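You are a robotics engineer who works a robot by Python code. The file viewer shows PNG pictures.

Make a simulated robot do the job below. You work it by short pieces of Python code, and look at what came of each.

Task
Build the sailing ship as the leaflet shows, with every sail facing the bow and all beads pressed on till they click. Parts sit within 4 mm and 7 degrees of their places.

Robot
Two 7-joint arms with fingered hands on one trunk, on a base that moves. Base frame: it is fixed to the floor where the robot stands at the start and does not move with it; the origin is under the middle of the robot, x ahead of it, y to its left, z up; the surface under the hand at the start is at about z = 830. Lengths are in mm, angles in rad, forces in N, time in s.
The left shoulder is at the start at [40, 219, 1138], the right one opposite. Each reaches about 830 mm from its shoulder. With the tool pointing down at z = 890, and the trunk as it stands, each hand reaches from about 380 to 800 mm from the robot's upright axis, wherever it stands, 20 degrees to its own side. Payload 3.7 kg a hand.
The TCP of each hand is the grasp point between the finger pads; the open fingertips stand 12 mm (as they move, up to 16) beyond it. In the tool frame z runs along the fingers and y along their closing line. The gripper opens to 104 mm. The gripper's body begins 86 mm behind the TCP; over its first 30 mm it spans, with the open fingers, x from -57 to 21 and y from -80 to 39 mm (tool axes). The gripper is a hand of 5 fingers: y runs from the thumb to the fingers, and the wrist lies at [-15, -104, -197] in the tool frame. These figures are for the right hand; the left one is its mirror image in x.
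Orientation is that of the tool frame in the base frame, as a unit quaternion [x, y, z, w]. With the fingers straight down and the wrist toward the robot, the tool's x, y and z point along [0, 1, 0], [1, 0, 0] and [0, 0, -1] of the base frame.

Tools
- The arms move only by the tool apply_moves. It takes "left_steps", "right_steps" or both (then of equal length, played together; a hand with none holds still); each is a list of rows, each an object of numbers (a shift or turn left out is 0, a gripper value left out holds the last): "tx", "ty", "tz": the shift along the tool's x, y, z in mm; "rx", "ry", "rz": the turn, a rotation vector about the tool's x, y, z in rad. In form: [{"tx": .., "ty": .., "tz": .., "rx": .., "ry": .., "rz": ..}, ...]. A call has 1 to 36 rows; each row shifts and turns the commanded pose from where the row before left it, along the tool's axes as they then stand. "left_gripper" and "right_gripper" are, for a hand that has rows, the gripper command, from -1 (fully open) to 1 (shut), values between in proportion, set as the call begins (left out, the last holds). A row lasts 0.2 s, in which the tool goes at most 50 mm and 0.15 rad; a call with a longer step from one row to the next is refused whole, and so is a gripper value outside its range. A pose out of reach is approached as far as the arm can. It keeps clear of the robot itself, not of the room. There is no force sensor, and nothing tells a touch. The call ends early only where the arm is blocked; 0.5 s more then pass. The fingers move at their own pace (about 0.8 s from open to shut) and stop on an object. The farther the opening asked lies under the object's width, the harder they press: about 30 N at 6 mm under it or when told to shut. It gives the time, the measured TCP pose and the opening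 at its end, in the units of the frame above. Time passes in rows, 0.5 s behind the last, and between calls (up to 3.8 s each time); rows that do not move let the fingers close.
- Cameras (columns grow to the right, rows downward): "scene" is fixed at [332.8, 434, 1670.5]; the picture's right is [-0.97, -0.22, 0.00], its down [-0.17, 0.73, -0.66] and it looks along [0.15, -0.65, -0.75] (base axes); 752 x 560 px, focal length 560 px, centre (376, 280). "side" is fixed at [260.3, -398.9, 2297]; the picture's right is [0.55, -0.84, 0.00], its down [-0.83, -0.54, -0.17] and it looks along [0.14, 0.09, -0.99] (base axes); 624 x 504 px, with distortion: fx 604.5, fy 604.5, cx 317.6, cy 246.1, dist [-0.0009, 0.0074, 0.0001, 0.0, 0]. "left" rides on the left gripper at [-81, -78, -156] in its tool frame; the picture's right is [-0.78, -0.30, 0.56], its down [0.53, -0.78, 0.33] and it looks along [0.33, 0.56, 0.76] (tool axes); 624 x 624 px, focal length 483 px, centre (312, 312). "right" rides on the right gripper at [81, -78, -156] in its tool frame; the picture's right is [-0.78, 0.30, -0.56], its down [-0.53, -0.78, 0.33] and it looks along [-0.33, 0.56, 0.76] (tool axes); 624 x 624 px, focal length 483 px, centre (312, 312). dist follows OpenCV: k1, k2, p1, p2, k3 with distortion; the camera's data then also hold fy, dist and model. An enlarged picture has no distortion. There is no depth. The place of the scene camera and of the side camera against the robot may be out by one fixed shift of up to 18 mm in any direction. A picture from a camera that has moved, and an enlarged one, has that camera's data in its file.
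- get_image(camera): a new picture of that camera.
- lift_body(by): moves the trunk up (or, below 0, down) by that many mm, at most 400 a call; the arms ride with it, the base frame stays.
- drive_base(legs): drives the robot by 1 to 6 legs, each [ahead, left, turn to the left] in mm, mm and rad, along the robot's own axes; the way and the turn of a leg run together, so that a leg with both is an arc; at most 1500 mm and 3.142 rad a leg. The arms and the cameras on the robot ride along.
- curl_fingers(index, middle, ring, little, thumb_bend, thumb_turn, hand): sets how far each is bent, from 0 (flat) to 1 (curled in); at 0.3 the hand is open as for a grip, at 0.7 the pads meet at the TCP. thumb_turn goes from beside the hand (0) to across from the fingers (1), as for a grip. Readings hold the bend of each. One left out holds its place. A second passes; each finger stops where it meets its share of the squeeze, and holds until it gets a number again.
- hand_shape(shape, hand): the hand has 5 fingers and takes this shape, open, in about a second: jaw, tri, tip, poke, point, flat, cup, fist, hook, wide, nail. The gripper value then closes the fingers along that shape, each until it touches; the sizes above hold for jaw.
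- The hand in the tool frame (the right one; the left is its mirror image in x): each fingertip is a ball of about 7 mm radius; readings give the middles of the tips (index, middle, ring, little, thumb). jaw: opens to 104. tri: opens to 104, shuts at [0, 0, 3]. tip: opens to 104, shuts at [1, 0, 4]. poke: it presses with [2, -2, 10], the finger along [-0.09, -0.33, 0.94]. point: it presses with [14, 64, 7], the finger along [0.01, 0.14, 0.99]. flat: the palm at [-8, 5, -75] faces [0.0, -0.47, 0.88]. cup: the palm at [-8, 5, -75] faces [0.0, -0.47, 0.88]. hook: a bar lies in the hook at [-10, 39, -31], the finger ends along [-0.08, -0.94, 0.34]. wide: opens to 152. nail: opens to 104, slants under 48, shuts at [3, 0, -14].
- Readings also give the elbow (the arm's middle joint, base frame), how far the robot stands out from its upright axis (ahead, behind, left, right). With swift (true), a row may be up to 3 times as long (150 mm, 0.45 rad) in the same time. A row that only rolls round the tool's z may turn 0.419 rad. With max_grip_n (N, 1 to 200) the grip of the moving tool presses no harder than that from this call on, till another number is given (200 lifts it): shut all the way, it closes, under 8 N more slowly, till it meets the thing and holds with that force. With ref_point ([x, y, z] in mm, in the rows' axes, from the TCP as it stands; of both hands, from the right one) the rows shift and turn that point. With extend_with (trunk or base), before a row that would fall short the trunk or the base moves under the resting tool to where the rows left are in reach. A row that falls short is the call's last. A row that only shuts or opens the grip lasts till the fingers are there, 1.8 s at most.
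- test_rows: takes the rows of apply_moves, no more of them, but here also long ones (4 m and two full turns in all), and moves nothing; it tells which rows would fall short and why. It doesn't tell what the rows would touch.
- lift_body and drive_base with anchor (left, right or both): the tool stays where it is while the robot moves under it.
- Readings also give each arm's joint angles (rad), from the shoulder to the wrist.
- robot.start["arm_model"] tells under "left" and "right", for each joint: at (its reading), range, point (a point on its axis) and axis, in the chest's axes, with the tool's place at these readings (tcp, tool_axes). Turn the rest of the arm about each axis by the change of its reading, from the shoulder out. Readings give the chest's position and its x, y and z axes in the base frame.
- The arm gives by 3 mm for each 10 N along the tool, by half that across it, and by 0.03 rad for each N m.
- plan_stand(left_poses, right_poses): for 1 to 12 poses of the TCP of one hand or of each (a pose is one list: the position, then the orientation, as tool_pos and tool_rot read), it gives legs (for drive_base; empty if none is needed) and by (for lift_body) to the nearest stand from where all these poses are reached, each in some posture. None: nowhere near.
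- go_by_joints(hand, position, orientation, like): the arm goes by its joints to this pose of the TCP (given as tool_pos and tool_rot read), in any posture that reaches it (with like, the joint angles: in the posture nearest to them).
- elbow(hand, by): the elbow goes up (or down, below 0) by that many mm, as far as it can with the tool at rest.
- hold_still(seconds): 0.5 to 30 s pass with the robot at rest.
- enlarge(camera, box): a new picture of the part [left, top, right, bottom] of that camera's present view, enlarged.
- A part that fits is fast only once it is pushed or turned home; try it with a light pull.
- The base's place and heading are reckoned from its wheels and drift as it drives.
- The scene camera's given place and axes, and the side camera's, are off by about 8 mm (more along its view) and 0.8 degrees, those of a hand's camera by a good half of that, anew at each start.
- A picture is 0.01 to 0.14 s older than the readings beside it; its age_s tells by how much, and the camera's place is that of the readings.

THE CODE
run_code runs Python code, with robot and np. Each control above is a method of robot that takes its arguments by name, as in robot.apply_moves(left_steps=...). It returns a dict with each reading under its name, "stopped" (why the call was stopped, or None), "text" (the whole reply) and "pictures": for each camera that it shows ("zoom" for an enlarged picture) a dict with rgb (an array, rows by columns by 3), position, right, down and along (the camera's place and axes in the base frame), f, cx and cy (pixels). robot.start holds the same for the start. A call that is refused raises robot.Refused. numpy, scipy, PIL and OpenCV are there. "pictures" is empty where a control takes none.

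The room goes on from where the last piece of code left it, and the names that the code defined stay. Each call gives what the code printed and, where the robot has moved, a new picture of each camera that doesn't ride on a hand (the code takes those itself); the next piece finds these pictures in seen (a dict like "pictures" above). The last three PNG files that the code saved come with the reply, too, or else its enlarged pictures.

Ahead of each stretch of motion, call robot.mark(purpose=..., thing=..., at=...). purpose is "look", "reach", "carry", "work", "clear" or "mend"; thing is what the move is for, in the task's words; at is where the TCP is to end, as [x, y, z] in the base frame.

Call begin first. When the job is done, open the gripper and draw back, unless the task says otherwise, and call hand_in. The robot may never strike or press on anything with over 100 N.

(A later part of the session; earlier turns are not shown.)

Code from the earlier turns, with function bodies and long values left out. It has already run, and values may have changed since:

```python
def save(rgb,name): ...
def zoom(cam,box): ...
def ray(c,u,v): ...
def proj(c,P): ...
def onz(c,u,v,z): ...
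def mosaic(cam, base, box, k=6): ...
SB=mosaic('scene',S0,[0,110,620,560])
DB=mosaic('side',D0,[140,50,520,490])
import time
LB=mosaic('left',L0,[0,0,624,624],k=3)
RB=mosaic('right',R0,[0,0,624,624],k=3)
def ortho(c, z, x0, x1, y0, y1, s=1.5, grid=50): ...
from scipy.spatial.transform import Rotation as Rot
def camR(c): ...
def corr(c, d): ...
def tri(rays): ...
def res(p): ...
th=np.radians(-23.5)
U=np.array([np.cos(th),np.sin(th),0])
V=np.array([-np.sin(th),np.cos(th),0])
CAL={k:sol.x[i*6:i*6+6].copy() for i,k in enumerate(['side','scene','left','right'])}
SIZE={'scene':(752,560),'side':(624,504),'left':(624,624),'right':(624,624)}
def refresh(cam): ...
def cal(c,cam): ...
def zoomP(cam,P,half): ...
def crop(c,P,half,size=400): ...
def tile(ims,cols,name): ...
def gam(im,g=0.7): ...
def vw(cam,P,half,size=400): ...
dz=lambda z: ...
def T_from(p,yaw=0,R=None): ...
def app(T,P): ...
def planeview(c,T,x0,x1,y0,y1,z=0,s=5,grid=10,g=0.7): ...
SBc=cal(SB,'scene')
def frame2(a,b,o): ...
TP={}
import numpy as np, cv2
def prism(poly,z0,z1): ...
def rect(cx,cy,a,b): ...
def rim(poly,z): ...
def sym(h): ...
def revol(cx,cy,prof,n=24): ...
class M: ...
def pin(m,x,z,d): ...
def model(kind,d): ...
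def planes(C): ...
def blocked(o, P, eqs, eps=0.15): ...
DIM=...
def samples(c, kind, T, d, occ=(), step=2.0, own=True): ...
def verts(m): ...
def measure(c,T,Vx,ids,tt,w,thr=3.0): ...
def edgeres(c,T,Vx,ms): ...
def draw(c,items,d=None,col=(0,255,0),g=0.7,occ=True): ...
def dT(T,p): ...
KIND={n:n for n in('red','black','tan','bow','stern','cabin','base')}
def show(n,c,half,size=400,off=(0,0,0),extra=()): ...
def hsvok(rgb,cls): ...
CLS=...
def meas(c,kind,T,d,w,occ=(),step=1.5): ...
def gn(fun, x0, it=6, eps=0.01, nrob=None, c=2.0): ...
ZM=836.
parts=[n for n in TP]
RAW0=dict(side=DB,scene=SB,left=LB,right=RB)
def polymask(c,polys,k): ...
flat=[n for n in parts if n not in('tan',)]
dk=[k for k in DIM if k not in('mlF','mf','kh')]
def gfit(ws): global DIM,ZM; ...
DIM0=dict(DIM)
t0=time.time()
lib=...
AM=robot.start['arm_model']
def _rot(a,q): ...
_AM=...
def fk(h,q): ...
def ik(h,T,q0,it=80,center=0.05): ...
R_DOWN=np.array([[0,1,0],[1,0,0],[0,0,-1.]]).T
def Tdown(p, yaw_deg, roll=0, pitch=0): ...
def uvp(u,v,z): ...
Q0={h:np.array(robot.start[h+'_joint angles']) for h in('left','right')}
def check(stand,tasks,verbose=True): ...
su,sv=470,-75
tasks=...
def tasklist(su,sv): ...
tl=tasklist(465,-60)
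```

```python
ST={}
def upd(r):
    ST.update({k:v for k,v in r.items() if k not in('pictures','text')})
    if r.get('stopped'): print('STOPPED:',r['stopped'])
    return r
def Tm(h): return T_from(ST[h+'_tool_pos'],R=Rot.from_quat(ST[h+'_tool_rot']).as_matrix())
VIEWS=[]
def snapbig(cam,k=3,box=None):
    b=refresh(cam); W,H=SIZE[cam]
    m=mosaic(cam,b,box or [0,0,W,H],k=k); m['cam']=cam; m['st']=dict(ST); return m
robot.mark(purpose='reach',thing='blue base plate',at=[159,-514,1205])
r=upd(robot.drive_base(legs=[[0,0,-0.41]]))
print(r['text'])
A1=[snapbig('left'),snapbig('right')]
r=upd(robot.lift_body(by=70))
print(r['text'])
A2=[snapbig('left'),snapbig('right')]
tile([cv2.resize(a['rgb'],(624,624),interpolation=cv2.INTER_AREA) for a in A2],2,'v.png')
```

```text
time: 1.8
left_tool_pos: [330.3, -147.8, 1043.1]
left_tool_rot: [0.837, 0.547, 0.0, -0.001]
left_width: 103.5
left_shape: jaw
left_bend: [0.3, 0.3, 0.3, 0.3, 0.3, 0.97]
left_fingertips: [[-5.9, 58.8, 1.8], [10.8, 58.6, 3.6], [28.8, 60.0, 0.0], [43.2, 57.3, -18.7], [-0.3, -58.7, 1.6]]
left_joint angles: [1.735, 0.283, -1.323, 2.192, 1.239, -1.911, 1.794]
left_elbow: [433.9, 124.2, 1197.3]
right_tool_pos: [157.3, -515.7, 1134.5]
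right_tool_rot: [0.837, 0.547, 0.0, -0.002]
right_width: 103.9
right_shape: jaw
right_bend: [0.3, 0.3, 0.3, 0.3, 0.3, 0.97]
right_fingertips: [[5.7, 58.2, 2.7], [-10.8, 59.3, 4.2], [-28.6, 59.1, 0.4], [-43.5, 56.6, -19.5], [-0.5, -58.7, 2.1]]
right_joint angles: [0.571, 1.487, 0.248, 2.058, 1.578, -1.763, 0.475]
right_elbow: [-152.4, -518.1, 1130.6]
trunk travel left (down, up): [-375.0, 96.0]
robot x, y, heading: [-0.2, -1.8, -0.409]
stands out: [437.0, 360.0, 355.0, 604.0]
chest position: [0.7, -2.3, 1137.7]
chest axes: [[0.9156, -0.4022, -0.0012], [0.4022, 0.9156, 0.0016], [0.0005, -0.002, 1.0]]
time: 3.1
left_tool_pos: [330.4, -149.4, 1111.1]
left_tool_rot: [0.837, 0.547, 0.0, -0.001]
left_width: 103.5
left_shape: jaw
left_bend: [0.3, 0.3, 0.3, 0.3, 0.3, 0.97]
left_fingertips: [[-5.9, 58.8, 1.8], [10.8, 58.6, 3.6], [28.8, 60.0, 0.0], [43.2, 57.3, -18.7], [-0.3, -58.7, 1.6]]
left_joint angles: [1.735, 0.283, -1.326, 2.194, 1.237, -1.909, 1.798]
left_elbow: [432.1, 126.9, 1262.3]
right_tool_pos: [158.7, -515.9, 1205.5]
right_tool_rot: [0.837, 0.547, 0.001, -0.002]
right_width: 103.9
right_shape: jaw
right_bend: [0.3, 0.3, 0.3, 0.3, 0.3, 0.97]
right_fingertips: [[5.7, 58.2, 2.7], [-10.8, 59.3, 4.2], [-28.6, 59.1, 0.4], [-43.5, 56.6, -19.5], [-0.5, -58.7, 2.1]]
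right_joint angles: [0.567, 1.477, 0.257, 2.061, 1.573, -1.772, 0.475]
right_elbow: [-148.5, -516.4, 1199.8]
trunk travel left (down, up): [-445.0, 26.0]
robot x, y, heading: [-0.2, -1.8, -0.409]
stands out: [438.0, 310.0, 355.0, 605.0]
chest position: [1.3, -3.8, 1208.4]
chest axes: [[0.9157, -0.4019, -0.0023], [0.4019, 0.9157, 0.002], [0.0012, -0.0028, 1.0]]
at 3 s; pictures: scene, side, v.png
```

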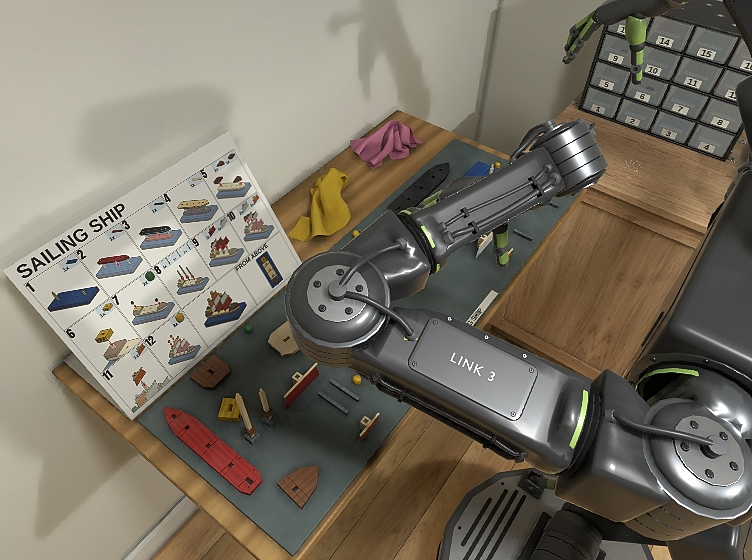

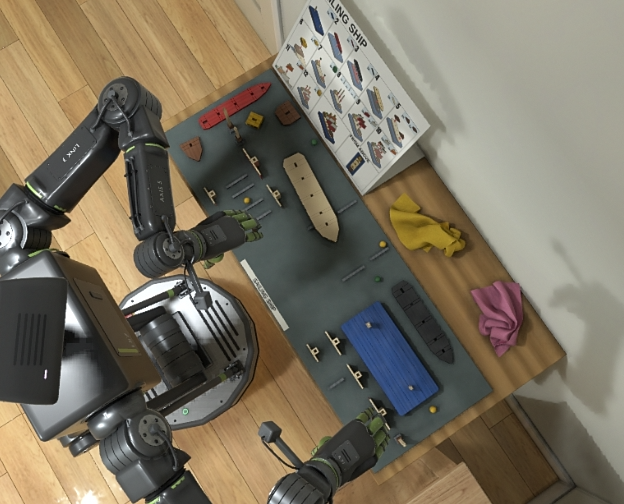

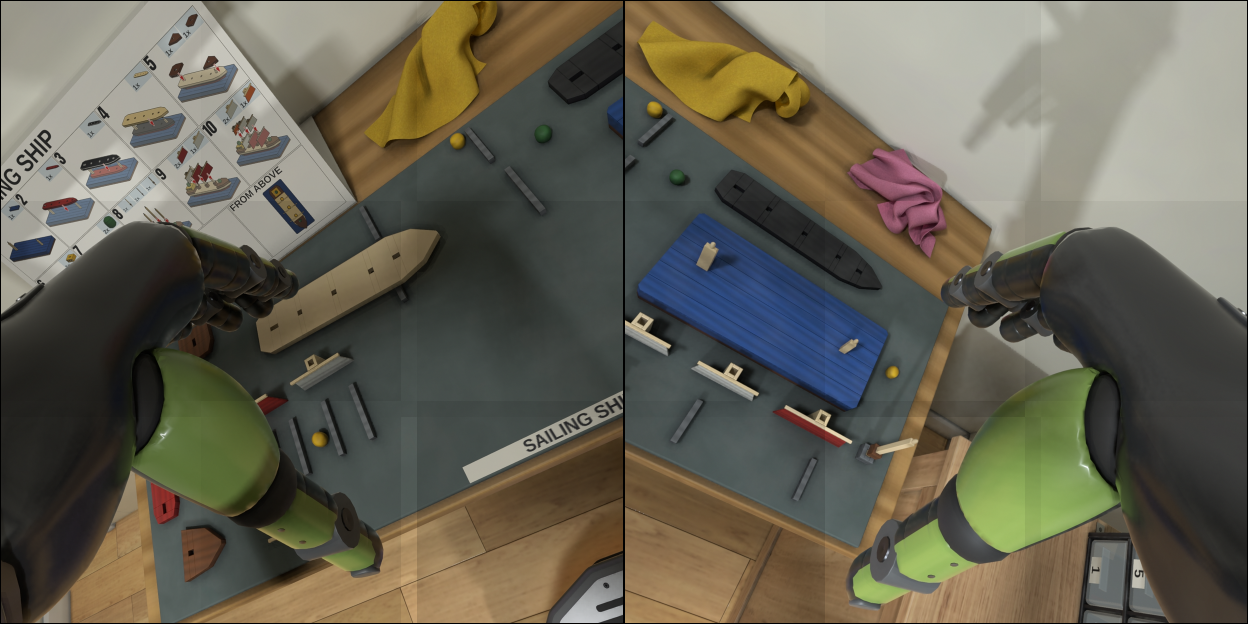

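```python
lib=r'''
class Graph:
    def __init__(s): s.v={};s.f=[]
    def var(s,n,x): s.v[n]=np.atleast_1d(np.array(x,float))
    def add(s,names,fun,rob=None): s.f.append((names,fun,rob))
    def solve(s,it=5,eps=1e-2):
        idx={};k=0
        for n,x in s.v.items(): idx[n]=np.arange(k,k+len(x));k+=len(x)
        Js=[None]*len(s.f)
        for t in range(it):
            H=1e-7*np.eye(k);g=np.zeros(k); s.r=[]
            for j,(names,fun,rob) in enumerate(s.f):
                a=[s.v[n] for n in names]; r=np.atleast_1d(fun(*a)); s.r.append(r)
                if t%3==0:
                    J=[]
                    for i in range(len(a)):
                        for q in range(len(a[i])):
                            b=list(a);b[i]=a[i].copy();b[i][q]+=eps;J.append((np.atleast_1d(fun(*b))-r)/eps)
                    Js[j]=np.array(J).T
                J=Js[j]; w=1/(1+(r/rob)**2) if rob else np.ones(len(r))
                ii=np.concatenate([idx[n] for n in names]); H[np.ix_(ii,ii)]+=J.T@(J*w[:,None]); g[ii]+=J.T@(w*r)
            dx=-np.linalg.solve(H,g)
            for n in s.v: s.v[n]=s.v[n]+dx[idx[n]]
        C=np.linalg.inv(H); s.sd={n:np.sqrt(np.abs(np.diag(C)[idx[n]])) for n in s.v}
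def dimjac(kind,d):
    V0=verts(model(kind,d)); out={}
    for k in d:
        e=dict(d);e[k]+=0.01; D=(verts(model(kind,e))-V0)/0.01
        if np.abs(D).max()>1e-6: out[k]=D
    return V0,out
def movecam(c,T):
    n=dict(c); n['position']=app(T,c['position'])
    for k in('right','down','along'): n[k]=T[:3,:3]@c[k]
    return n
def light(c): return {k:c[k] for k in('position','right','down','along','f','fy','cx','cy') if k in c}
def prep(c):
    if '_f' not in c: c['_f']=cv2.GaussianBlur((255*(c['rgb']/255.)**0.8).astype(np.float32),(0,0),0.8)
    return c
def viewcam(v):
    c=corr(corr(v,CAL[v['cam']]),v.get('vn',np.zeros(6)))
    if v.get('odo'): c=movecam(c,T_from([ODO[0],ODO[1],0],ODO[2]/1000))
    return c
def inview(c,P,mg=100):
    z=(P-c['position'])@c['along']; uv=proj(c,P); H,W=c['rgb'].shape[:2]; m=mg*c['f']/max(z,1)
    return z>30 and -m<uv[0]<W+m and -m<uv[1]<H+m
def collect(v,w,names):
    prep(v); c=viewcam(v); TPv=v.get('TP',TP); out=[]
    for n in names:
        if n not in TPv or n in v.get('skip',()) or not inview(c,TPv[n][:3,3]): continue
        occ=[(KIND[m],TPv[m]) for m in TPv if m!=n and np.linalg.norm(TPv[m][:3,3]-TPv[n][:3,3])<130]
        ms=meas(c,KIND[n],TPv[n],DIM,w,occ)
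        if len(ms[0])>8: out.append((n,ms))
    return out
def bundle(views,ws,extra=None,sig=0.3):
    global ZM,ODO
    for w in ws:
        G=Graph(); DJ={k:dimjac(k,DIM) for k in set(KIND.values())}
        for k in CAL:
            G.var('c'+k,CAL[k]); sg=np.array([9,9,9,8,8,8] if k in('side','scene') else [3,3,3,4.5,4.5,4.5]); G.add(['c'+k],lambda x,sg=sg:x/sg)
        G.var('odo',ODO); G.add(['odo'],lambda x:x/np.array([3,3,5])); G.var('zm',ZM)
        for k in DIM: G.var('d'+k,0); G.add(['d'+k],lambda x,k=k:(x+DIM[k]-DIM0[k])/1.0)
        for n in TP:
            G.var('T'+n,np.zeros(6)); G.add(['T'+n],lambda x:x/30)
            def fl(x,zm,bh,n=n):
                T=dT(TP[n],x); r=[]
                if n!='tan': r+=list(T[:2,2]/(0.02 if KIND[n][:4]=='mast' else 0.0003))
                if n!='tan' and KIND[n][:4]!='mast': r.append((T[2,3]-zm[0]-(DIM['Bh']+bh[0] if n=='base' else 0))/0.02)
                if KIND[n]=='bead': r.append(T[1,0]/0.001)
                return np.array(r+[0.])
            G.add(['T'+n,'zm','dBh'],fl)
        nf=len(G.f); tags=[]
        for i,v in enumerate(views):
            hand=v['cam'] in('left','right'); G.var(f'v{i}',v.get('vn',np.zeros(6)))
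            G.add([f'v{i}'],lambda x,s=(np.array([.8,.8,.8,2,2,2]) if hand else 1e-3):x/s); lv=light(v)
            for n,ms in collect(v,w,list(TP)):
                V0,Dj=DJ[KIND[n]]; ks=list(Dj); Dm=np.array([Dj[k] for k in ks]); sc=1/sig/np.sqrt(max(len(ms[0])/60,1))
                def f(ca,vn,od,x,*ds,lv=lv,n=n,ms=ms,V0=V0,Dm=Dm,o=v.get('odo'),sc=sc):
                    c=corr(corr(lv,ca),vn)
                    if o: c=movecam(c,T_from([od[0],od[1],0],od[2]/1000))
                    return edgeres(c,dT(TP[n],x),V0+np.tensordot(np.concatenate(ds),Dm,1),ms)*ms[3]*sc
                G.add(['c'+v['cam'],f'v{i}','odo','T'+n]+['d'+k for k in ks],f,rob=0.25*sc); tags.append((len(G.f)-1,i,sc))
        if extra: extra(G)
        G.solve(it=5)
        for k in CAL: CAL[k]=G.v['c'+k]
        ODO=G.v['odo'];ZM=float(G.v['zm'][0])
        for k in DIM: DIM[k]+=float(G.v['d'+k][0])
        for n in TP: TP[n]=dT(TP[n],G.v['T'+n])
        for i,v in enumerate(views): v['vn']=G.v[f'v{i}']
        print('w',w,'ZM',round(ZM,2),'+-',G.sd['zm'],'mad',[round(float(np.median(np.abs(np.concatenate([G.r[j]/sc for j,k,sc in tags if k==i]+[[0]])))),2) for i in range(len(views))])
    return G
'''
open('/workdir/lib4.py','w').write(lib); exec(lib)
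ODO=np.zeros(3)
for k,v in RAW0.items(): v['cam']=k
LB['odo']=RB['odo']=True
for a in (A1,A2): a[0]['mask']=LB['mask']; a[1]['mask']=RB['mask']
DB2=snapbig('side',6,[290,260,500,480])
c=viewcam(DB2)
ims=[cv2.resize(gam(DB2['rgb']),None,fx=.6,fy=.6,interpolation=cv2.INTER_AREA)]
for v in A2: 
    c=viewcam(v); im=draw(c,[(KIND[n],TP[n]) for n in TP if inview(c,TP[n][:3,3])],occ=False); ims.append(cv2.dilate(im,np.ones((1,1)))[400:1400,0:1000] if v['cam']=='right' else im[500:1500,600:1600])
tile(ims[::2],2,'v.png')
```

```text
at 3 s; pictures: v.png
```

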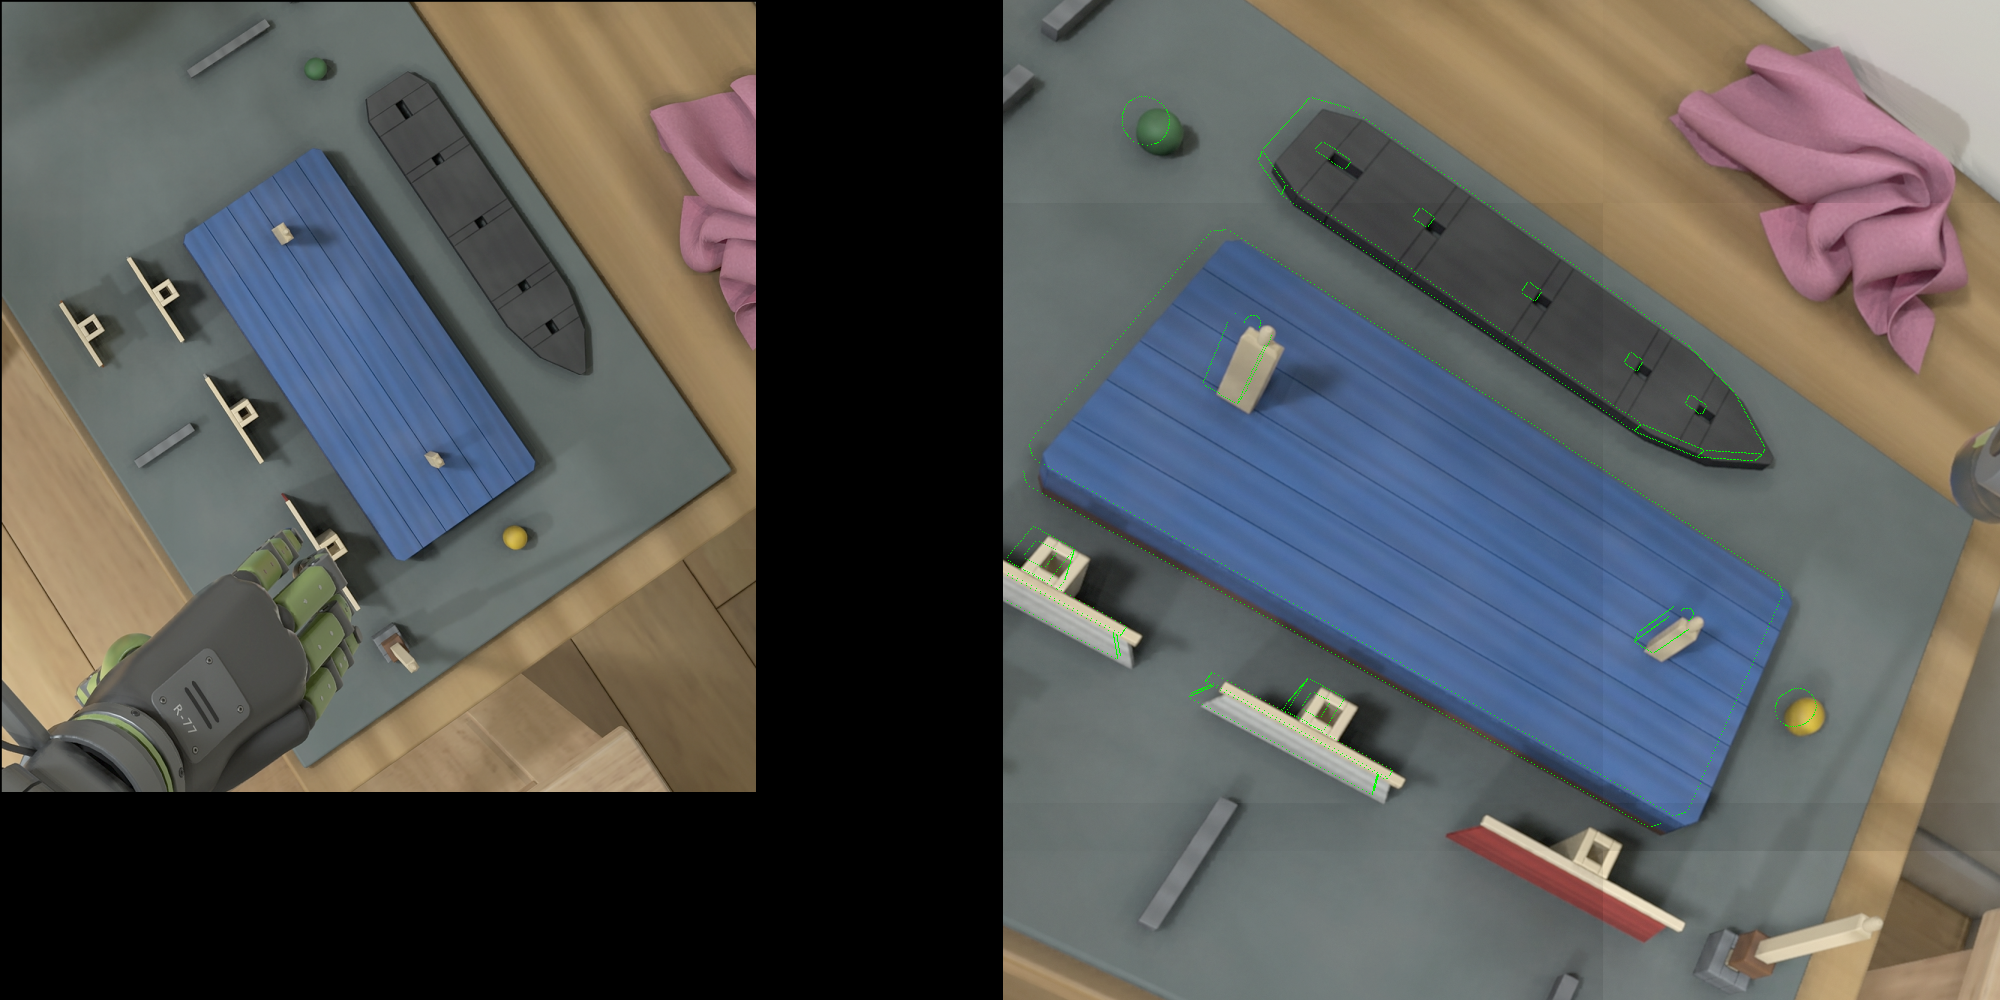

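```python
lib=r'''
def coarse(c,items,rng=12,occ=None):
    # image shift that best lays the models' edges on the picture's
    prep(c); UV=[];NR=[];Z=[]
    for k,T in items:
        ids,tt,Vx=samples(c,k,T,DIM,occ=occ or (),step=2.5)
        if not len(ids): continue
        A=app(T,Vx[ids[:,0]]);B=app(T,Vx[ids[:,1]]);P=A+(B-A)*tt[:,None]; tg=proj(c,B)-proj(c,A); tg/=np.linalg.norm(tg,axis=1)[:,None]+1e-9
        UV.append(proj(c,P));NR.append(np.c_[-tg[:,1],tg[:,0]]);Z+=list((P-c['position'])@c['along'])
    UV=np.vstack(UV);NR=np.vstack(NR); ppm=c['f']/np.median(Z)
    f=cv2.GaussianBlur(c['_f'],(0,0),max(0.4*ppm,1)); gx=cv2.Sobel(f,cv2.CV_32F,1,0);gy=cv2.Sobel(f,cv2.CV_32F,0,1); H,W=f.shape[:2]; best=(-1,None)
    for a in np.arange(-rng,rng+.01,0.5):
        for b in np.arange(-rng,rng+.01,0.5):
            q=(UV+np.array([a,b])*ppm).astype(int); x=np.clip(q[:,0],0,W-1);y=np.clip(q[:,1],0,H-1)
            s=np.sqrt(np.linalg.norm(gx[y,x]*NR[:,:1]+gy[y,x]*NR[:,1:],axis=1)).mean()
            if s>best[0]: best=(s,np.array([a,b]))
    return best[1],np.median(Z)
def align(v,names=None,rng=10,ws=(2.5,1.5,0.8,0.5),sg=(3,3,3,6,6,6),quiet=False):
    names=names or list(TP); prep(v); v['vn']=np.zeros(6); c=viewcam(v); TPv=v.get('TP',TP)
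    if rng:
        s,z=coarse(c,[(KIND[n],TPv[n]) for n in names if inview(c,TPv[n][:3,3],0)],rng); v['vn'][:2]=-s
    base=corr(light(v),CAL[v['cam']]); Vs={k:verts(model(k,DIM)) for k in set(KIND[n] for n in names)}
    for w in ws:
        MS=collect(v,w,names); nr=sum(len(m[0]) for n,m in MS)
        def fun(x):
            c=corr(base,x); return np.concatenate([edgeres(c,TPv[n],Vs[KIND[n]],m)*m[3]/0.3 for n,m in MS]+[x/np.array(sg)])
        v['vn'],C,r=gn(fun,v['vn'],it=4,nrob=nr,c=max(w,0.8))
    if not quiet: print(v['cam'],'vn',v['vn'],'n',nr,'mad',round(np.median(np.abs(r[:nr]))*.3,3),[n for n,m in MS])
    return v
'''
open('/workdir/lib5.py','w').write(lib); exec(lib)
c=viewcam(DB2)
for n,k,uv,h in(('sO2','sailO',(90,327),DIM['hO']),('sRR','sailR',(333,546),DIM['hR'])):
    p=onz(c,uv[0]/.6,uv[1]/.6,ZM+h); KIND[n]=k; TP[n]=T_from([p[0],p[1],ZM],th+np.pi)
p=onz(c,392/.6,641/.6,ZM+10); KIND['kmF']='socket';TP['kmF']=T_from([p[0],p[1],ZM],th); KIND['mF']='mastF'; TP['mF']=T_from([p[0],p[1],TP['mA'][2,3]],th)
print({n:(TP[n][:3,3]-dz(ZM)).round(1) for n in('mA','mB','mF','sO2','sRR')})
old=[n for n in TP if n not in('sO2','sRR','mF','kmF')]
for v in A1+A2: align(v,old)
DB2['mask']=polymask(DB2,[[(0,640),(150,620),(230,560),(295,520),(350,560),(365,660),(300,740),(150,792),(0,792)]],1/.6)
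c=viewcam(A2[1])
tile([show(n,cc,h,400,o,e) for n,cc,h,o,e in(('sO2',viewcam(DB2),40,(0,0,10),()),('sRR',c,50,(0,0,20),()),('mF',c,50,(0,0,30),('kmF',)),('mF',SBc if 0 else viewcam(SB),70,(0,0,30),('kmF',)))],4,'v.png')
```

```text
{'mA': array([601.1,  83.5,  19.2]), 'mB': array([585.8,  49.5,  22.5]), 'mF': array([ 193.2, -654.4,   19.2]), 'sO2': array([ 254.2, -387.5,    0. ]), 'sRR': array([ 223.1, -588.4,    0. ])}
left vn [-1.73  2.5   1.56 -1.92 -2.66 -2.87] n 749 mad 0.061 ['black', 'tan', 'sWL', 'yM', 'gM', 'yL']
right vn [-2.42 -1.22 -2.52  3.63 -1.09  1.23] n 1478 mad 0.084 ['black', 'base', 'sW1', 'sW2', 'yM', 'gM', 'yR']
left vn [-2.07  2.84  0.65 -1.3  -0.4  -2.64] n 972 mad 0.064 ['black', 'tan', 'sRL', 'sWL', 'yM', 'gM', 'yL']
right vn [-3.48 -1.1  -1.78  4.73 -0.14 -0.5 ] n 1498 mad 0.097 ['black', 'base', 'sW1', 'sW2', 'yM', 'gM', 'yR']
at 3 s; pictures: v.png
```

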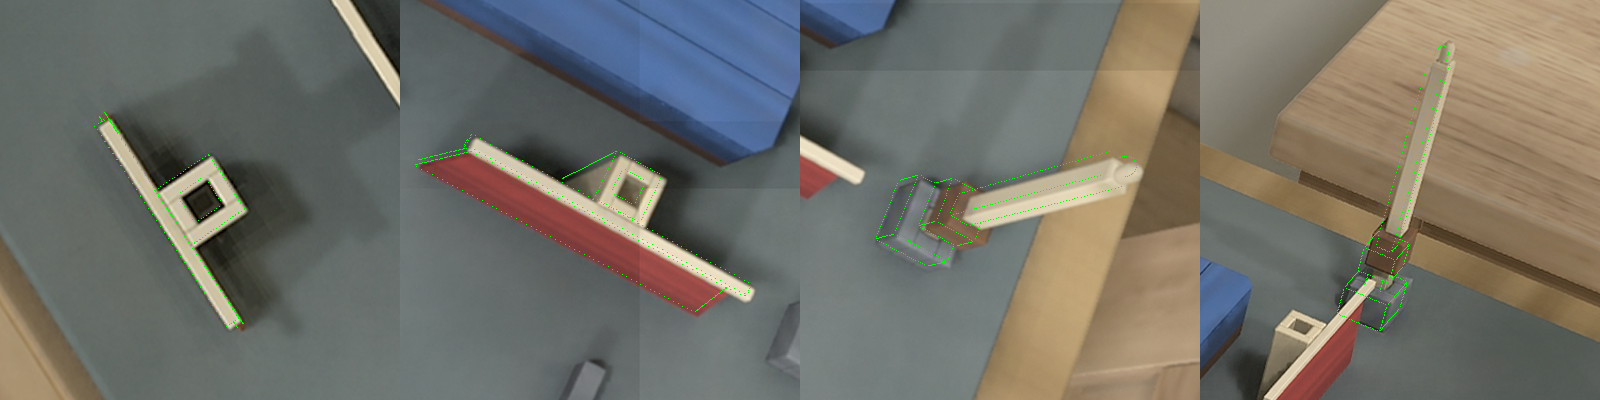

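```python
for n in('sRR','mF','kmF'): TP[n][:3,3]+=-V*1.2
VIEWS=[DB,SB,LB,RB,DB2]+A1+A2
t0=time.time(); G=bundle(VIEWS,[1.5,1.0,0.7]); print(time.time()-t0)
print(CAL,ODO); print([v['vn'] for v in VIEWS if v['cam'] in('left','right')])
print({k:round(float(v),2) for k,v in DIM.items()})
def uvz(T): 
    p=T[:3,3]; return np.array([p@U,p@V,p[2],(np.degrees(np.arctan2(T[1,0],T[0,0])-th)+180)%360-180])
for n in TP: print(n,uvz(TP[n]),end='; ')
```

```text
w 1.5 ZM 838.39 +- [2.09] mad [0.08, 0.07, 0.05, 0.06, 0.07, 0.05, 0.08, 0.06, 0.09]
w 1.0 ZM 837.57 +- [2.09] mad [0.08, 0.06, 0.05, 0.06, 0.07, 0.05, 0.07, 0.06, 0.08]
w 0.7 ZM 837.38 +- [2.09] mad [0.08, 0.06, 0.05, 0.06, 0.06, 0.05, 0.07, 0.05, 0.08]
41.12943410873413
{'side': array([-4.42,  8.75, -0.85,  4.12,  1.68,  5.82]), 'scene': array([-1.04, -4.67,  9.59, -7.5 ,  6.48, -5.9 ]), 'left': array([ 1.41,  1.58, -5.87,  2.86,  3.08, -0.25]), 'right': array([-2.53, -4.13,  3.39,  6.94,  2.02, -0.31])} [ 0.97 -1.9  -2.03]
[array([-0.05,  0.14, -0.2 ,  0.33,  0.51,  0.59]), array([-0.23,  0.16,  0.84, -0.93, -0.06, -1.  ]), array([ 0.27, -0.01,  0.64, -0.15, -0.75, -0.3 ]), array([ 0.34, -0.13, -0.43,  0.55, -0.22,  1.26]), array([-0.12, -0.02, -0.85,  0.38,  0.85, -0.33]), array([-0.29, -0.32, -0.17,  1.75,  0.68, -0.32])]
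{'t': 7.8, 'hm': -49.74, 'hf': 49.76, 'hs': 6.43, 'xs': -89.54, 'sl': 12.68, 'sw': 5.6, 'xb': 81.6, 'bl': 8.6, 'redx0': -103.44, 'redy0': 13.22, 'redx1': -89.67, 'redw': 18.92, 'redx2': 53.48, 'redx3': 82.26, 'redy3': 13.59, 'redx4': 105.46, 'redy4': 1.94, 'blackx0': -109.41, 'blacky0': 16.71, 'blackx1': -95.7, 'blackw': 23.83, 'blackx2': 65.72, 'blackx3': 94.24, 'blacky3': 17.06, 'blackx4': 117.49, 'blacky4': 1.85, 'tanx0': -115.43, 'tany0': 20.17, 'tanx1': -101.45, 'tanw': 28.89, 'tanx2': 77.76, 'tanx3': 106.27, 'tany3': 20.74, 'tanx4': 129.46, 'tany4': 2.03, 'bx0': -12.82, 'by0': 26.79, 'bx1': 24.04, 'by1': 19.77, 'bx2': 45.81, 'by2': 2.0, 'sx0': -25.88, 'sy0': 19.85, 'sx1': -12.02, 'sy1': 27.88, 'sx2': 21.91, 'cx': -0.02, 'cl': 33.83, 'cw': 31.89, 'ch': 13.75, 'Bx0': -123.3, 'Bx1': 125.51, 'Bw': 54.57, 'Bc': 3.88, 'Bh': 23.64, 'Ps': -88.5, 'Pb': 82.7, 'Psl': 12.14, 'Pbl': 8.2, 'Pw': 4.73, 'Psh': 47.87, 'Pbh': 33.88, 'pr': 2.24, 'ph': 6.23, 'hR': 39.64, 'hW': 31.7, 'hO': 23.87, 'so': 13.01, 'si': 6.57, 'yd': 1.15, 'yx': 7.96, 'yt': 3.04, 'yh': 2.44, 'ylR': 79.57, 'ylW': 63.67, 'ylO': 47.74, 'cx0': 6.46, 'ct': 1.35, 'wbR': 83.31, 'wtR': 71.78, 'wbW': 67.49, 'wtW': 56.08, 'wbO': 51.05, 'wtO': 40.18, 'cz': -0.06, 'mlM': 112.69, 'mlZ': 71.47, 'mlF': 87.35, 'mc': 11.9, 'mh': 13.0, 'mw': 5.94, 'mf': 20.0, 'ko': 16.84, 'kh': 13.59, 'eR': 7.5, 'eH': 13.64, 'e0': 0.78, 'e1': 0.96, 'e2': 0.98, 'e3': 0.87}
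red [564.61 369.07 837.38  -1.15]; black [ 641.86 -345.77  837.38  -90.62]; tan [591.91  59.75 842.59 -97.01]; bow [412.63 339.04 837.38 -96.11]; stern [661.29 274.77 837.37   1.05]; cabin [581.19 304.67 837.38 -57.81]; base [ 524.52 -367.04  861.02  -89.99]; sRL [521.44 207.29 837.37 179.52]; sWL [520.6  107.77 837.38 179.53]; sOL [389.96 197.45 837.38 179.56]; sW1 [ 441.65 -267.76  837.38  179.48]; sW2 [ 440.84 -359.3   837.37  179.49]; mA [521.13 317.69 857.1    0.67]; kmA [520.9  317.8  837.38  -0.86]; mB [520.59 280.05 860.34  -0.22]; kmB [520.56 279.98 837.37  -0.55]; yM [ 668.42 -137.43  837.37   23.5 ]; gM [ 609.13 -200.77  837.38   23.5 ]; gL [674.46 172.14 837.38  23.5 ]; yL [452.32 139.48 837.38  23.5 ]; yR [ 542.48 -523.01  837.37   23.5 ]; sO2 [ 388.95 -259.32  837.38  179.59]; sRR [ 439.95 -458.82  837.38  179.55]; kmF [ 437.82 -531.29  837.37   -0.86]; mF [ 437.85 -531.46  860.21   -1.43];
at 3 s; pictures: none, as the robot has not moved
```

```python
lib=r'''
def TT(u,v,z,yaw,roll=0,pitch=0): return Tdown(uvp(u,v,z),yaw-23.5,roll,pitch)
def tuv(T):
    p=T[:3,3]; y=T[:3,1]; return np.array([p@U,p@V,p[2],(np.degrees(np.arctan2(y[1],y[0])-th)+180)%360-180])
def shift(T,d): T=T.copy(); T[:3,3]+=np.asarray(d,float); return T
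def path(T0,Ts,vmax=40,wmax=0.13,acc=14,rnd=25,vend=None,n=None):
    # poses, one per row, along the way-points with rounded corners and soft start and stop
    Ts=[T0]+list(Ts); P=np.array([T[:3,3] for T in Ts]); Rs=Rot.from_matrix([T[:3,:3] for T in Ts])
    seg=np.array([max(np.linalg.norm(P[i+1]-P[i]),(Rs[i].inv()*Rs[i+1]).magnitude()*vmax/wmax,1e-6) for i in range(len(Ts)-1)]); S=np.r_[0,np.cumsum(seg)]; L=S[-1]
    from scipy.spatial.transform import Slerp
    sl=Slerp(S,Rs)
    def pos(s):
        r=min(rnd,s,L-s); ss=np.clip(s+np.linspace(-r,r,9),0,L); return np.array([np.interp(ss,S,P[:,k]).mean() for k in range(3)])
    a2=vend or acc; N=1
    while True:
        k=np.arange(N); sp=np.minimum(vmax,np.minimum(acc*(k+0.7),a2*(N-k-0.3)))
        if sp.sum()>=L and (n is None or N>=n): break
        N+=1
    s=np.clip(np.cumsum(sp)*L/sp.sum(),0,L)
    return [T_from(pos(x),R=sl(x).as_matrix()) for x in s]
def torows(T0,Ts):
    rows=[]
    for T in Ts:
        D=np.linalg.inv(T0)@T; r=Rot.from_matrix(D[:3,:3]).as_rotvec(); T0=T
        rows.append(dict(zip(('tx','ty','tz','rx','ry','rz'),[round(float(x),6) for x in np.r_[D[:3,3],r]])))
    return rows
def dev(h):
    Mh=Tm(h); C=CMD[h]; d=Mh[:3,3]-C[:3,3]; r=Rot.from_matrix(Mh[:3,:3]@C[:3,:3].T).as_rotvec()*1000
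    return np.array([d@U,d@V,d[2],r@U,r@V,r[2]])
LOG=[]
def run(left=None,right=None,lg=None,rg=None,test=False,quiet=False,**kw):
    seq=dict(left=left,right=right); seq={h:list(s) for h,s in seq.items() if s is not None}; N=max(len(s) for s in seq.values())
    for h in seq: seq[h]+=[seq[h][-1] if seq[h] else CMD[h]]*(N-len(seq[h]))
    for i in range(0,N,36):
        a={h+'_steps':torows(CMD[h] if i==0 or not test else seq[h][i-1],seq[h][i:i+36]) for h in seq}
        if test: print(robot.test_rows(**a)['text']); return
        if lg is not None and i==0: a['left_gripper']=float(lg)
        if rg is not None and i==0: a['right_gripper']=float(rg)
        r=upd(robot.apply_moves(**a,**kw))
        for h in seq: CMD[h]=seq[h][i:i+36][-1].copy()
        if r.get('stopped'): print(r['text']); break
    for h in seq:
        LOG.append((h,ST['time'],CMD[h].copy(),Tm(h),ST[h+'_width']))
        if not quiet: print(h,'t',ST['time'],'rows',N,'cmd',tuv(CMD[h]),'dev',dev(h),'w',ST[h+'_width'])
    return r
def P_(h,*Ts,**kw): return path(CMD[h],Ts,**kw)
def mark(purpose,thing,T): robot.mark(purpose=purpose,thing=thing,at=[round(float(x),1) for x in T[:3,3]])
def tips(h): return np.array(ST[h+'_fingertips'])
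'''
open('/workdir/lib6.py','w').write(lib); exec(lib)
CMD={h:Tm(h) for h in('left','right')}
print({h:tuv(CMD[h]) for h in CMD})
TL=TT(596,368,1030,88.8); TR=TT(524.5,-377,935,0)
pl=P_('left',TL); pr=P_('right',TT(500,-380,1010,0),TR,n=len(pl))
print(len(pl),len(pr)); run(pl,pr,test=True)
```

```text
{'left': array([ 362.57,   -5.26, 1111.1 ,   -0.17]), 'right': array([ 351.25, -409.83, 1205.5 ,   -0.17])}
15 15
every row is in reach
left fingertips at the last pose, as now bent (base frame): [[721.0, 152.0, 1030.0], [706.0, 160.0, 1029.0], [691.0, 168.0, 1033.0], [676.0, 172.0, 1052.0], [667.0, 49.0, 1031.0]]
right fingertips at the last pose, as now bent (base frame): [[384.0, -572.0, 934.0], [378.0, -588.0, 933.0], [372.0, -604.0, 937.0], [364.0, -616.0, 956.0], [275.0, -531.0, 934.0]]
at 3 s; pictures: scene, side
```

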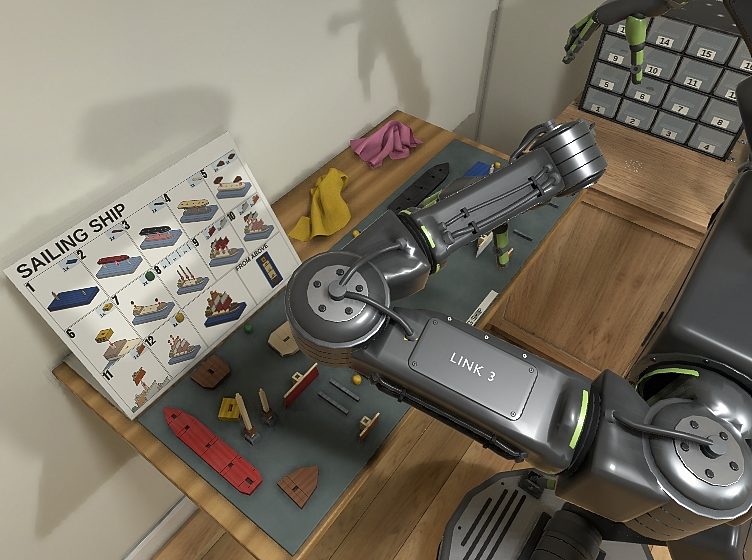

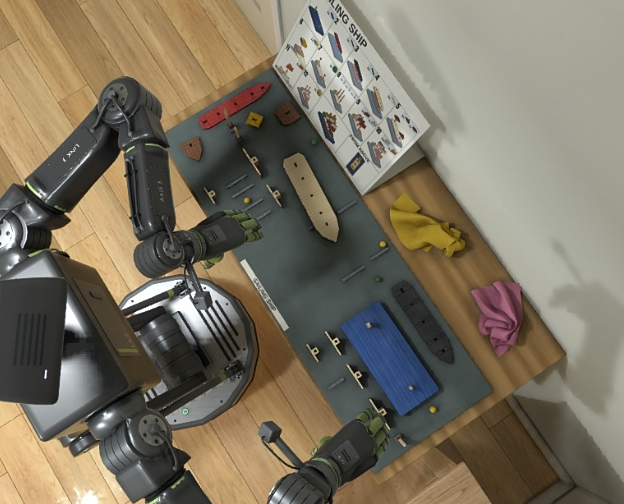

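```python
mark('reach','blue base plate (right hand) and red hull (left hand)',TR)
upd(robot.hand_shape(shape='wide',hand='right')); upd(robot.hand_shape(shape='tri',hand='left'))
print(ST['right_width'],tips('right'),ST['left_width'],tips('left'),dev('left'),dev('right'))
r=run(pl,pr,lg=0.05,rg=-0.57)
print(tips('right'),tips('left'),ST['left_joint angles'],ST['right_joint angles'],ST['chest position'])
B1=[snapbig('left'),snapbig('right')]
tile([cv2.resize(gam(a['rgb']),(800,800),interpolation=cv2.INTER_AREA) for a in B1],2,'v.png')
```

```text
152.1 [[  6.2  82.3 -14.1]
 [-11.   83.6 -12.5]
 [-27.6  83.9 -16.9]
 [-45.1  74.6 -34.7]
 [ -0.2 -83.6 -15.4]] 102.2 [[ -9.1  57.6   2.9]
 [  8.9  59.    4.6]
 [ 25.   -6.5 -51.9]
 [ 36.2  -8.5 -56.4]
 [ -0.3 -58.7   1.6]] [-0.3  0.2  1.5  0.   0.   0. ] [-1.53 -0.99  0.   -1.67  1.1   0.  ]
left t 9.1 rows 15 cmd [ 596.   368.  1030.    88.8] dev [-2.57  1.37  2.9  -4.7   3.15 -6.46] w 48.5
right t 9.1 rows 15 cmd [ 524.5 -377.   935.     0. ] dev [-1.95  0.54  2.6  -3.86 -2.25 -1.27] w 118.3
[[  6.   65.8  -0.5]
 [-11.4  67.1  -1.2]
 [-27.2  66.7  -4.7]
 [-43.   60.9 -22.8]
 [ -0.2 -66.7  -2.8]] [[ -9.   31.5   3.9]
 [  8.6  31.7   3.3]
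 [ 24.8  -6.9 -54.9]
 [ 37.1  -7.9 -62.4]
 [  0.1 -32.1   2.6]] [1.777, 0.621, -1.885, 1.145, 1.229, -1.752, 2.011] [0.532, 0.995, -0.396, 1.763, 0.866, -1.248, 0.394] [2.1, -1.8, 1209.0]
at 9 s; pictures: scene, side, v.png
```

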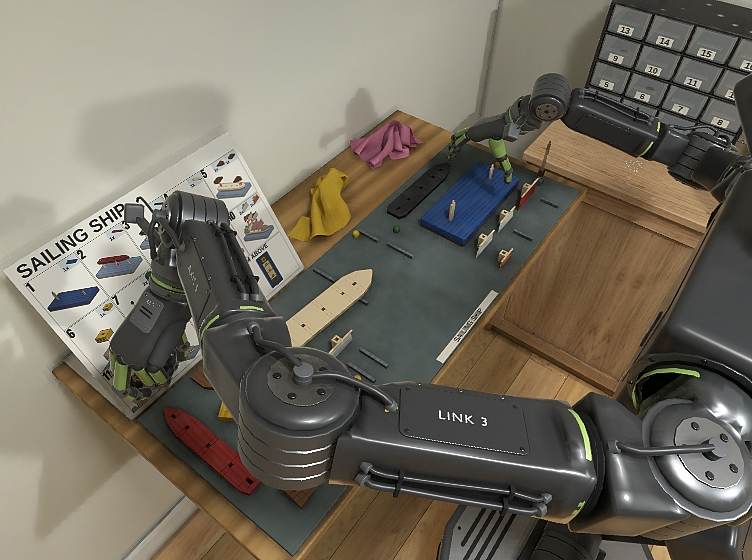

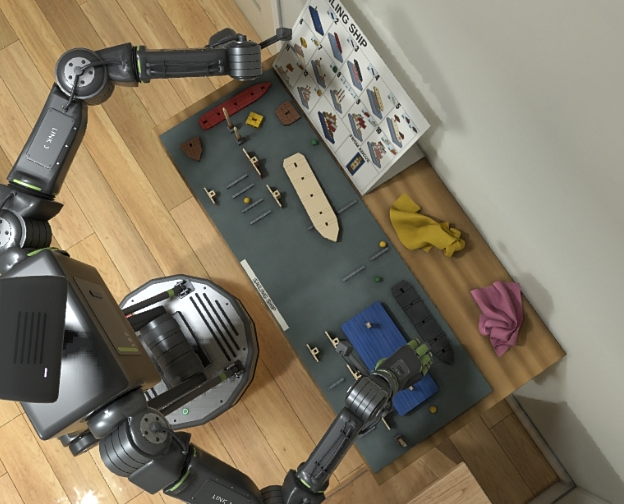

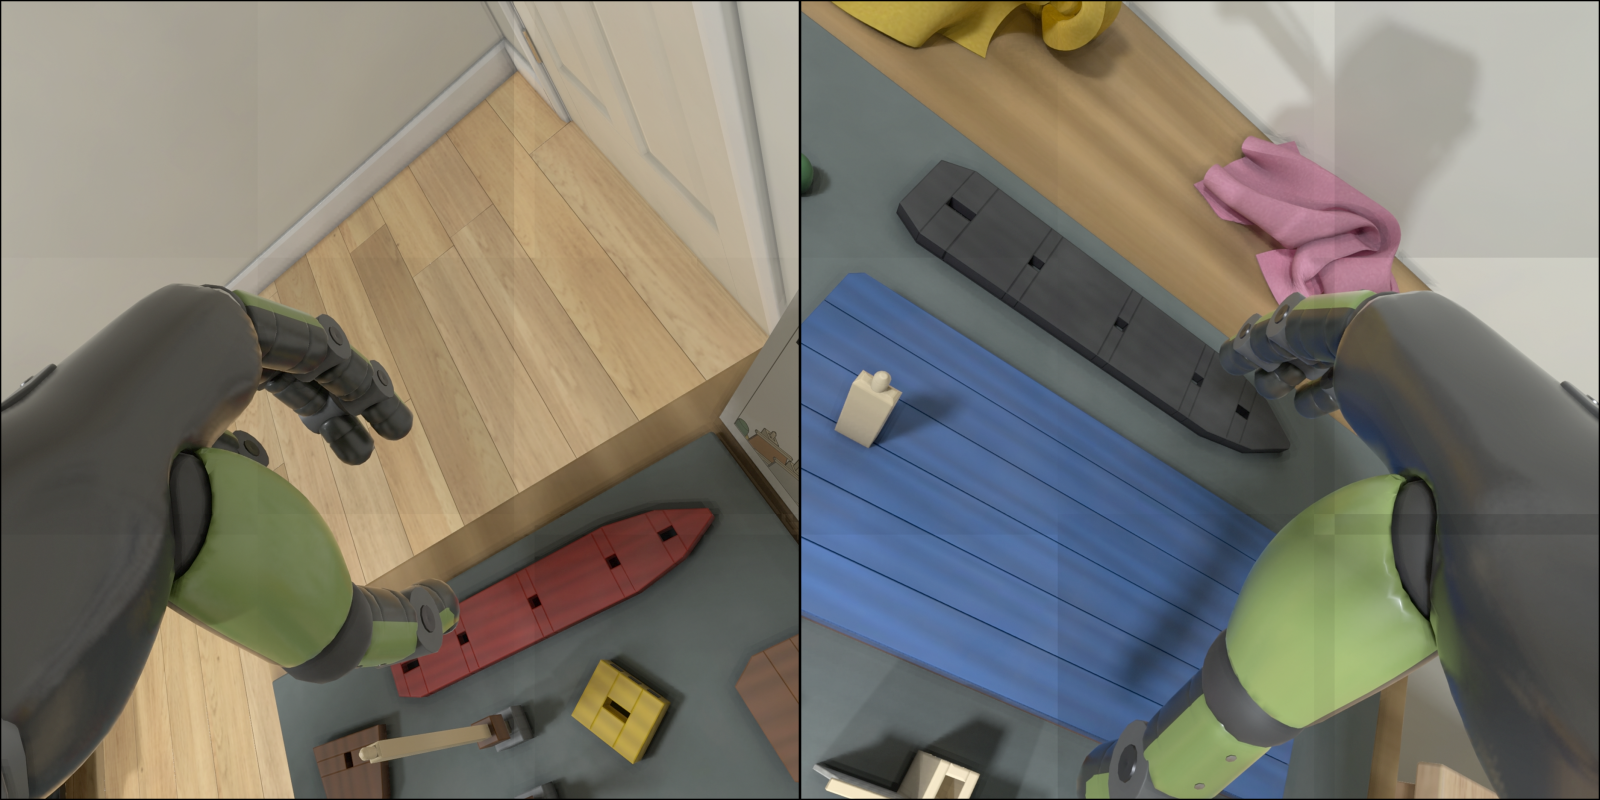

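```python
lib=r'''
def Tof(st,h): return T_from(st[h+'_tool_pos'],R=Rot.from_quat(st[h+'_tool_rot']).as_matrix())
def handmask(v):
    h=v['cam']; st=v['st']; c=corr(light(v),CAL[h]); Th=Tof(st,h); H,W=v['rgb'].shape[:2]; m=np.zeros((H,W),np.uint8); k=v['f']/483.3
    def px(p):
        p=np.array(p,float).reshape(-1,2)
        if h=='left': p=np.c_[624-p[:,0],p[:,1]+(-6)]
        return (p-312)*k+np.array([v['cx'],v['cy']])
    cv2.fillPoly(m,[np.int32(px([(410,262),(435,226),(492,220),(560,260),(630,305),(630,630),(535,630),(485,505),(440,345)]))],1)
    a=np.arange(16)*np.pi/8; circ=np.c_[np.cos(a),np.sin(a)]
    for i,t in enumerate(st[h+'_fingertips']):
        P=app(Th,t); uv=proj(c,P); r=9.5*c['f']/((P-c['position'])@c['along'])
        b,rb=((425,450),85) if i==4 else ((440,275),48)
        pts=np.vstack([uv+r*circ,px(np.array(b)+rb*circ)]); cv2.fillConvexPoly(m,cv2.convexHull(np.int32(pts)),1)
    v['mask']=m>0; return v
def Tvis(v):
    # tool pose in the map, from the aligned picture
    h=v['cam']; c0=corr(light(v),CAL[h]); c1=viewcam(v)
    A=T_from(c0['position'],R=camR(c0));B=T_from(c1['position'],R=camR(c1)); return B@np.linalg.inv(A)@Tof(v['st'],h)
def tipview(v,i,size=300,half=14):
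    h=v['cam']; c=corr(v,CAL[h]); P=app(Tof(v['st'],h),v['st'][h+'_fingertips'][i]); cc=crop(c,P,half,size); im=gam(cc['rgb'],.55).copy()
    d=(P-c['position']); d/=np.linalg.norm(d); e1=np.cross(d,[0,0,1.]);e1/=np.linalg.norm(e1);e2=np.cross(d,e1)
    for t in np.arange(0,6.28,.1):
        u,w=proj(cc,P+7*(np.cos(t)*e1+np.sin(t)*e2)); cv2.circle(im,(int(u),int(w)),1,(255,0,0),-1)
    return im
'''
open('/workdir/lib7.py','w').write(lib); exec(lib)
for v in B1: handmask(v); align(v); print(tuv(Tvis(v)),tuv(Tm(v['cam'])))
tile([tipview(v,i) for v in (A2[0],B1[0],A2[1],B1[1]) for i in (0,1,4)],6,'v.png')
```

```text
left vn [ 4.83 -0.65 -1.04  0.43 -2.33 -0.73] n 936 mad 0.039 ['red', 'bow', 'stern', 'cabin', 'mA', 'kmA', 'kmB']
[ 597.55  367.94 1031.5    88.49] [ 593.43  369.37 1032.9    88.43]
right vn [ 0.35  0.15 -0.77  0.54  0.33 -0.32] n 766 mad 0.039 ['black', 'base', 'sW2', 'gM']
[ 522.21 -376.56  938.38   -0.05] [ 522.55 -376.46  937.6    -0.07]
at 9 s; pictures: v.png
```

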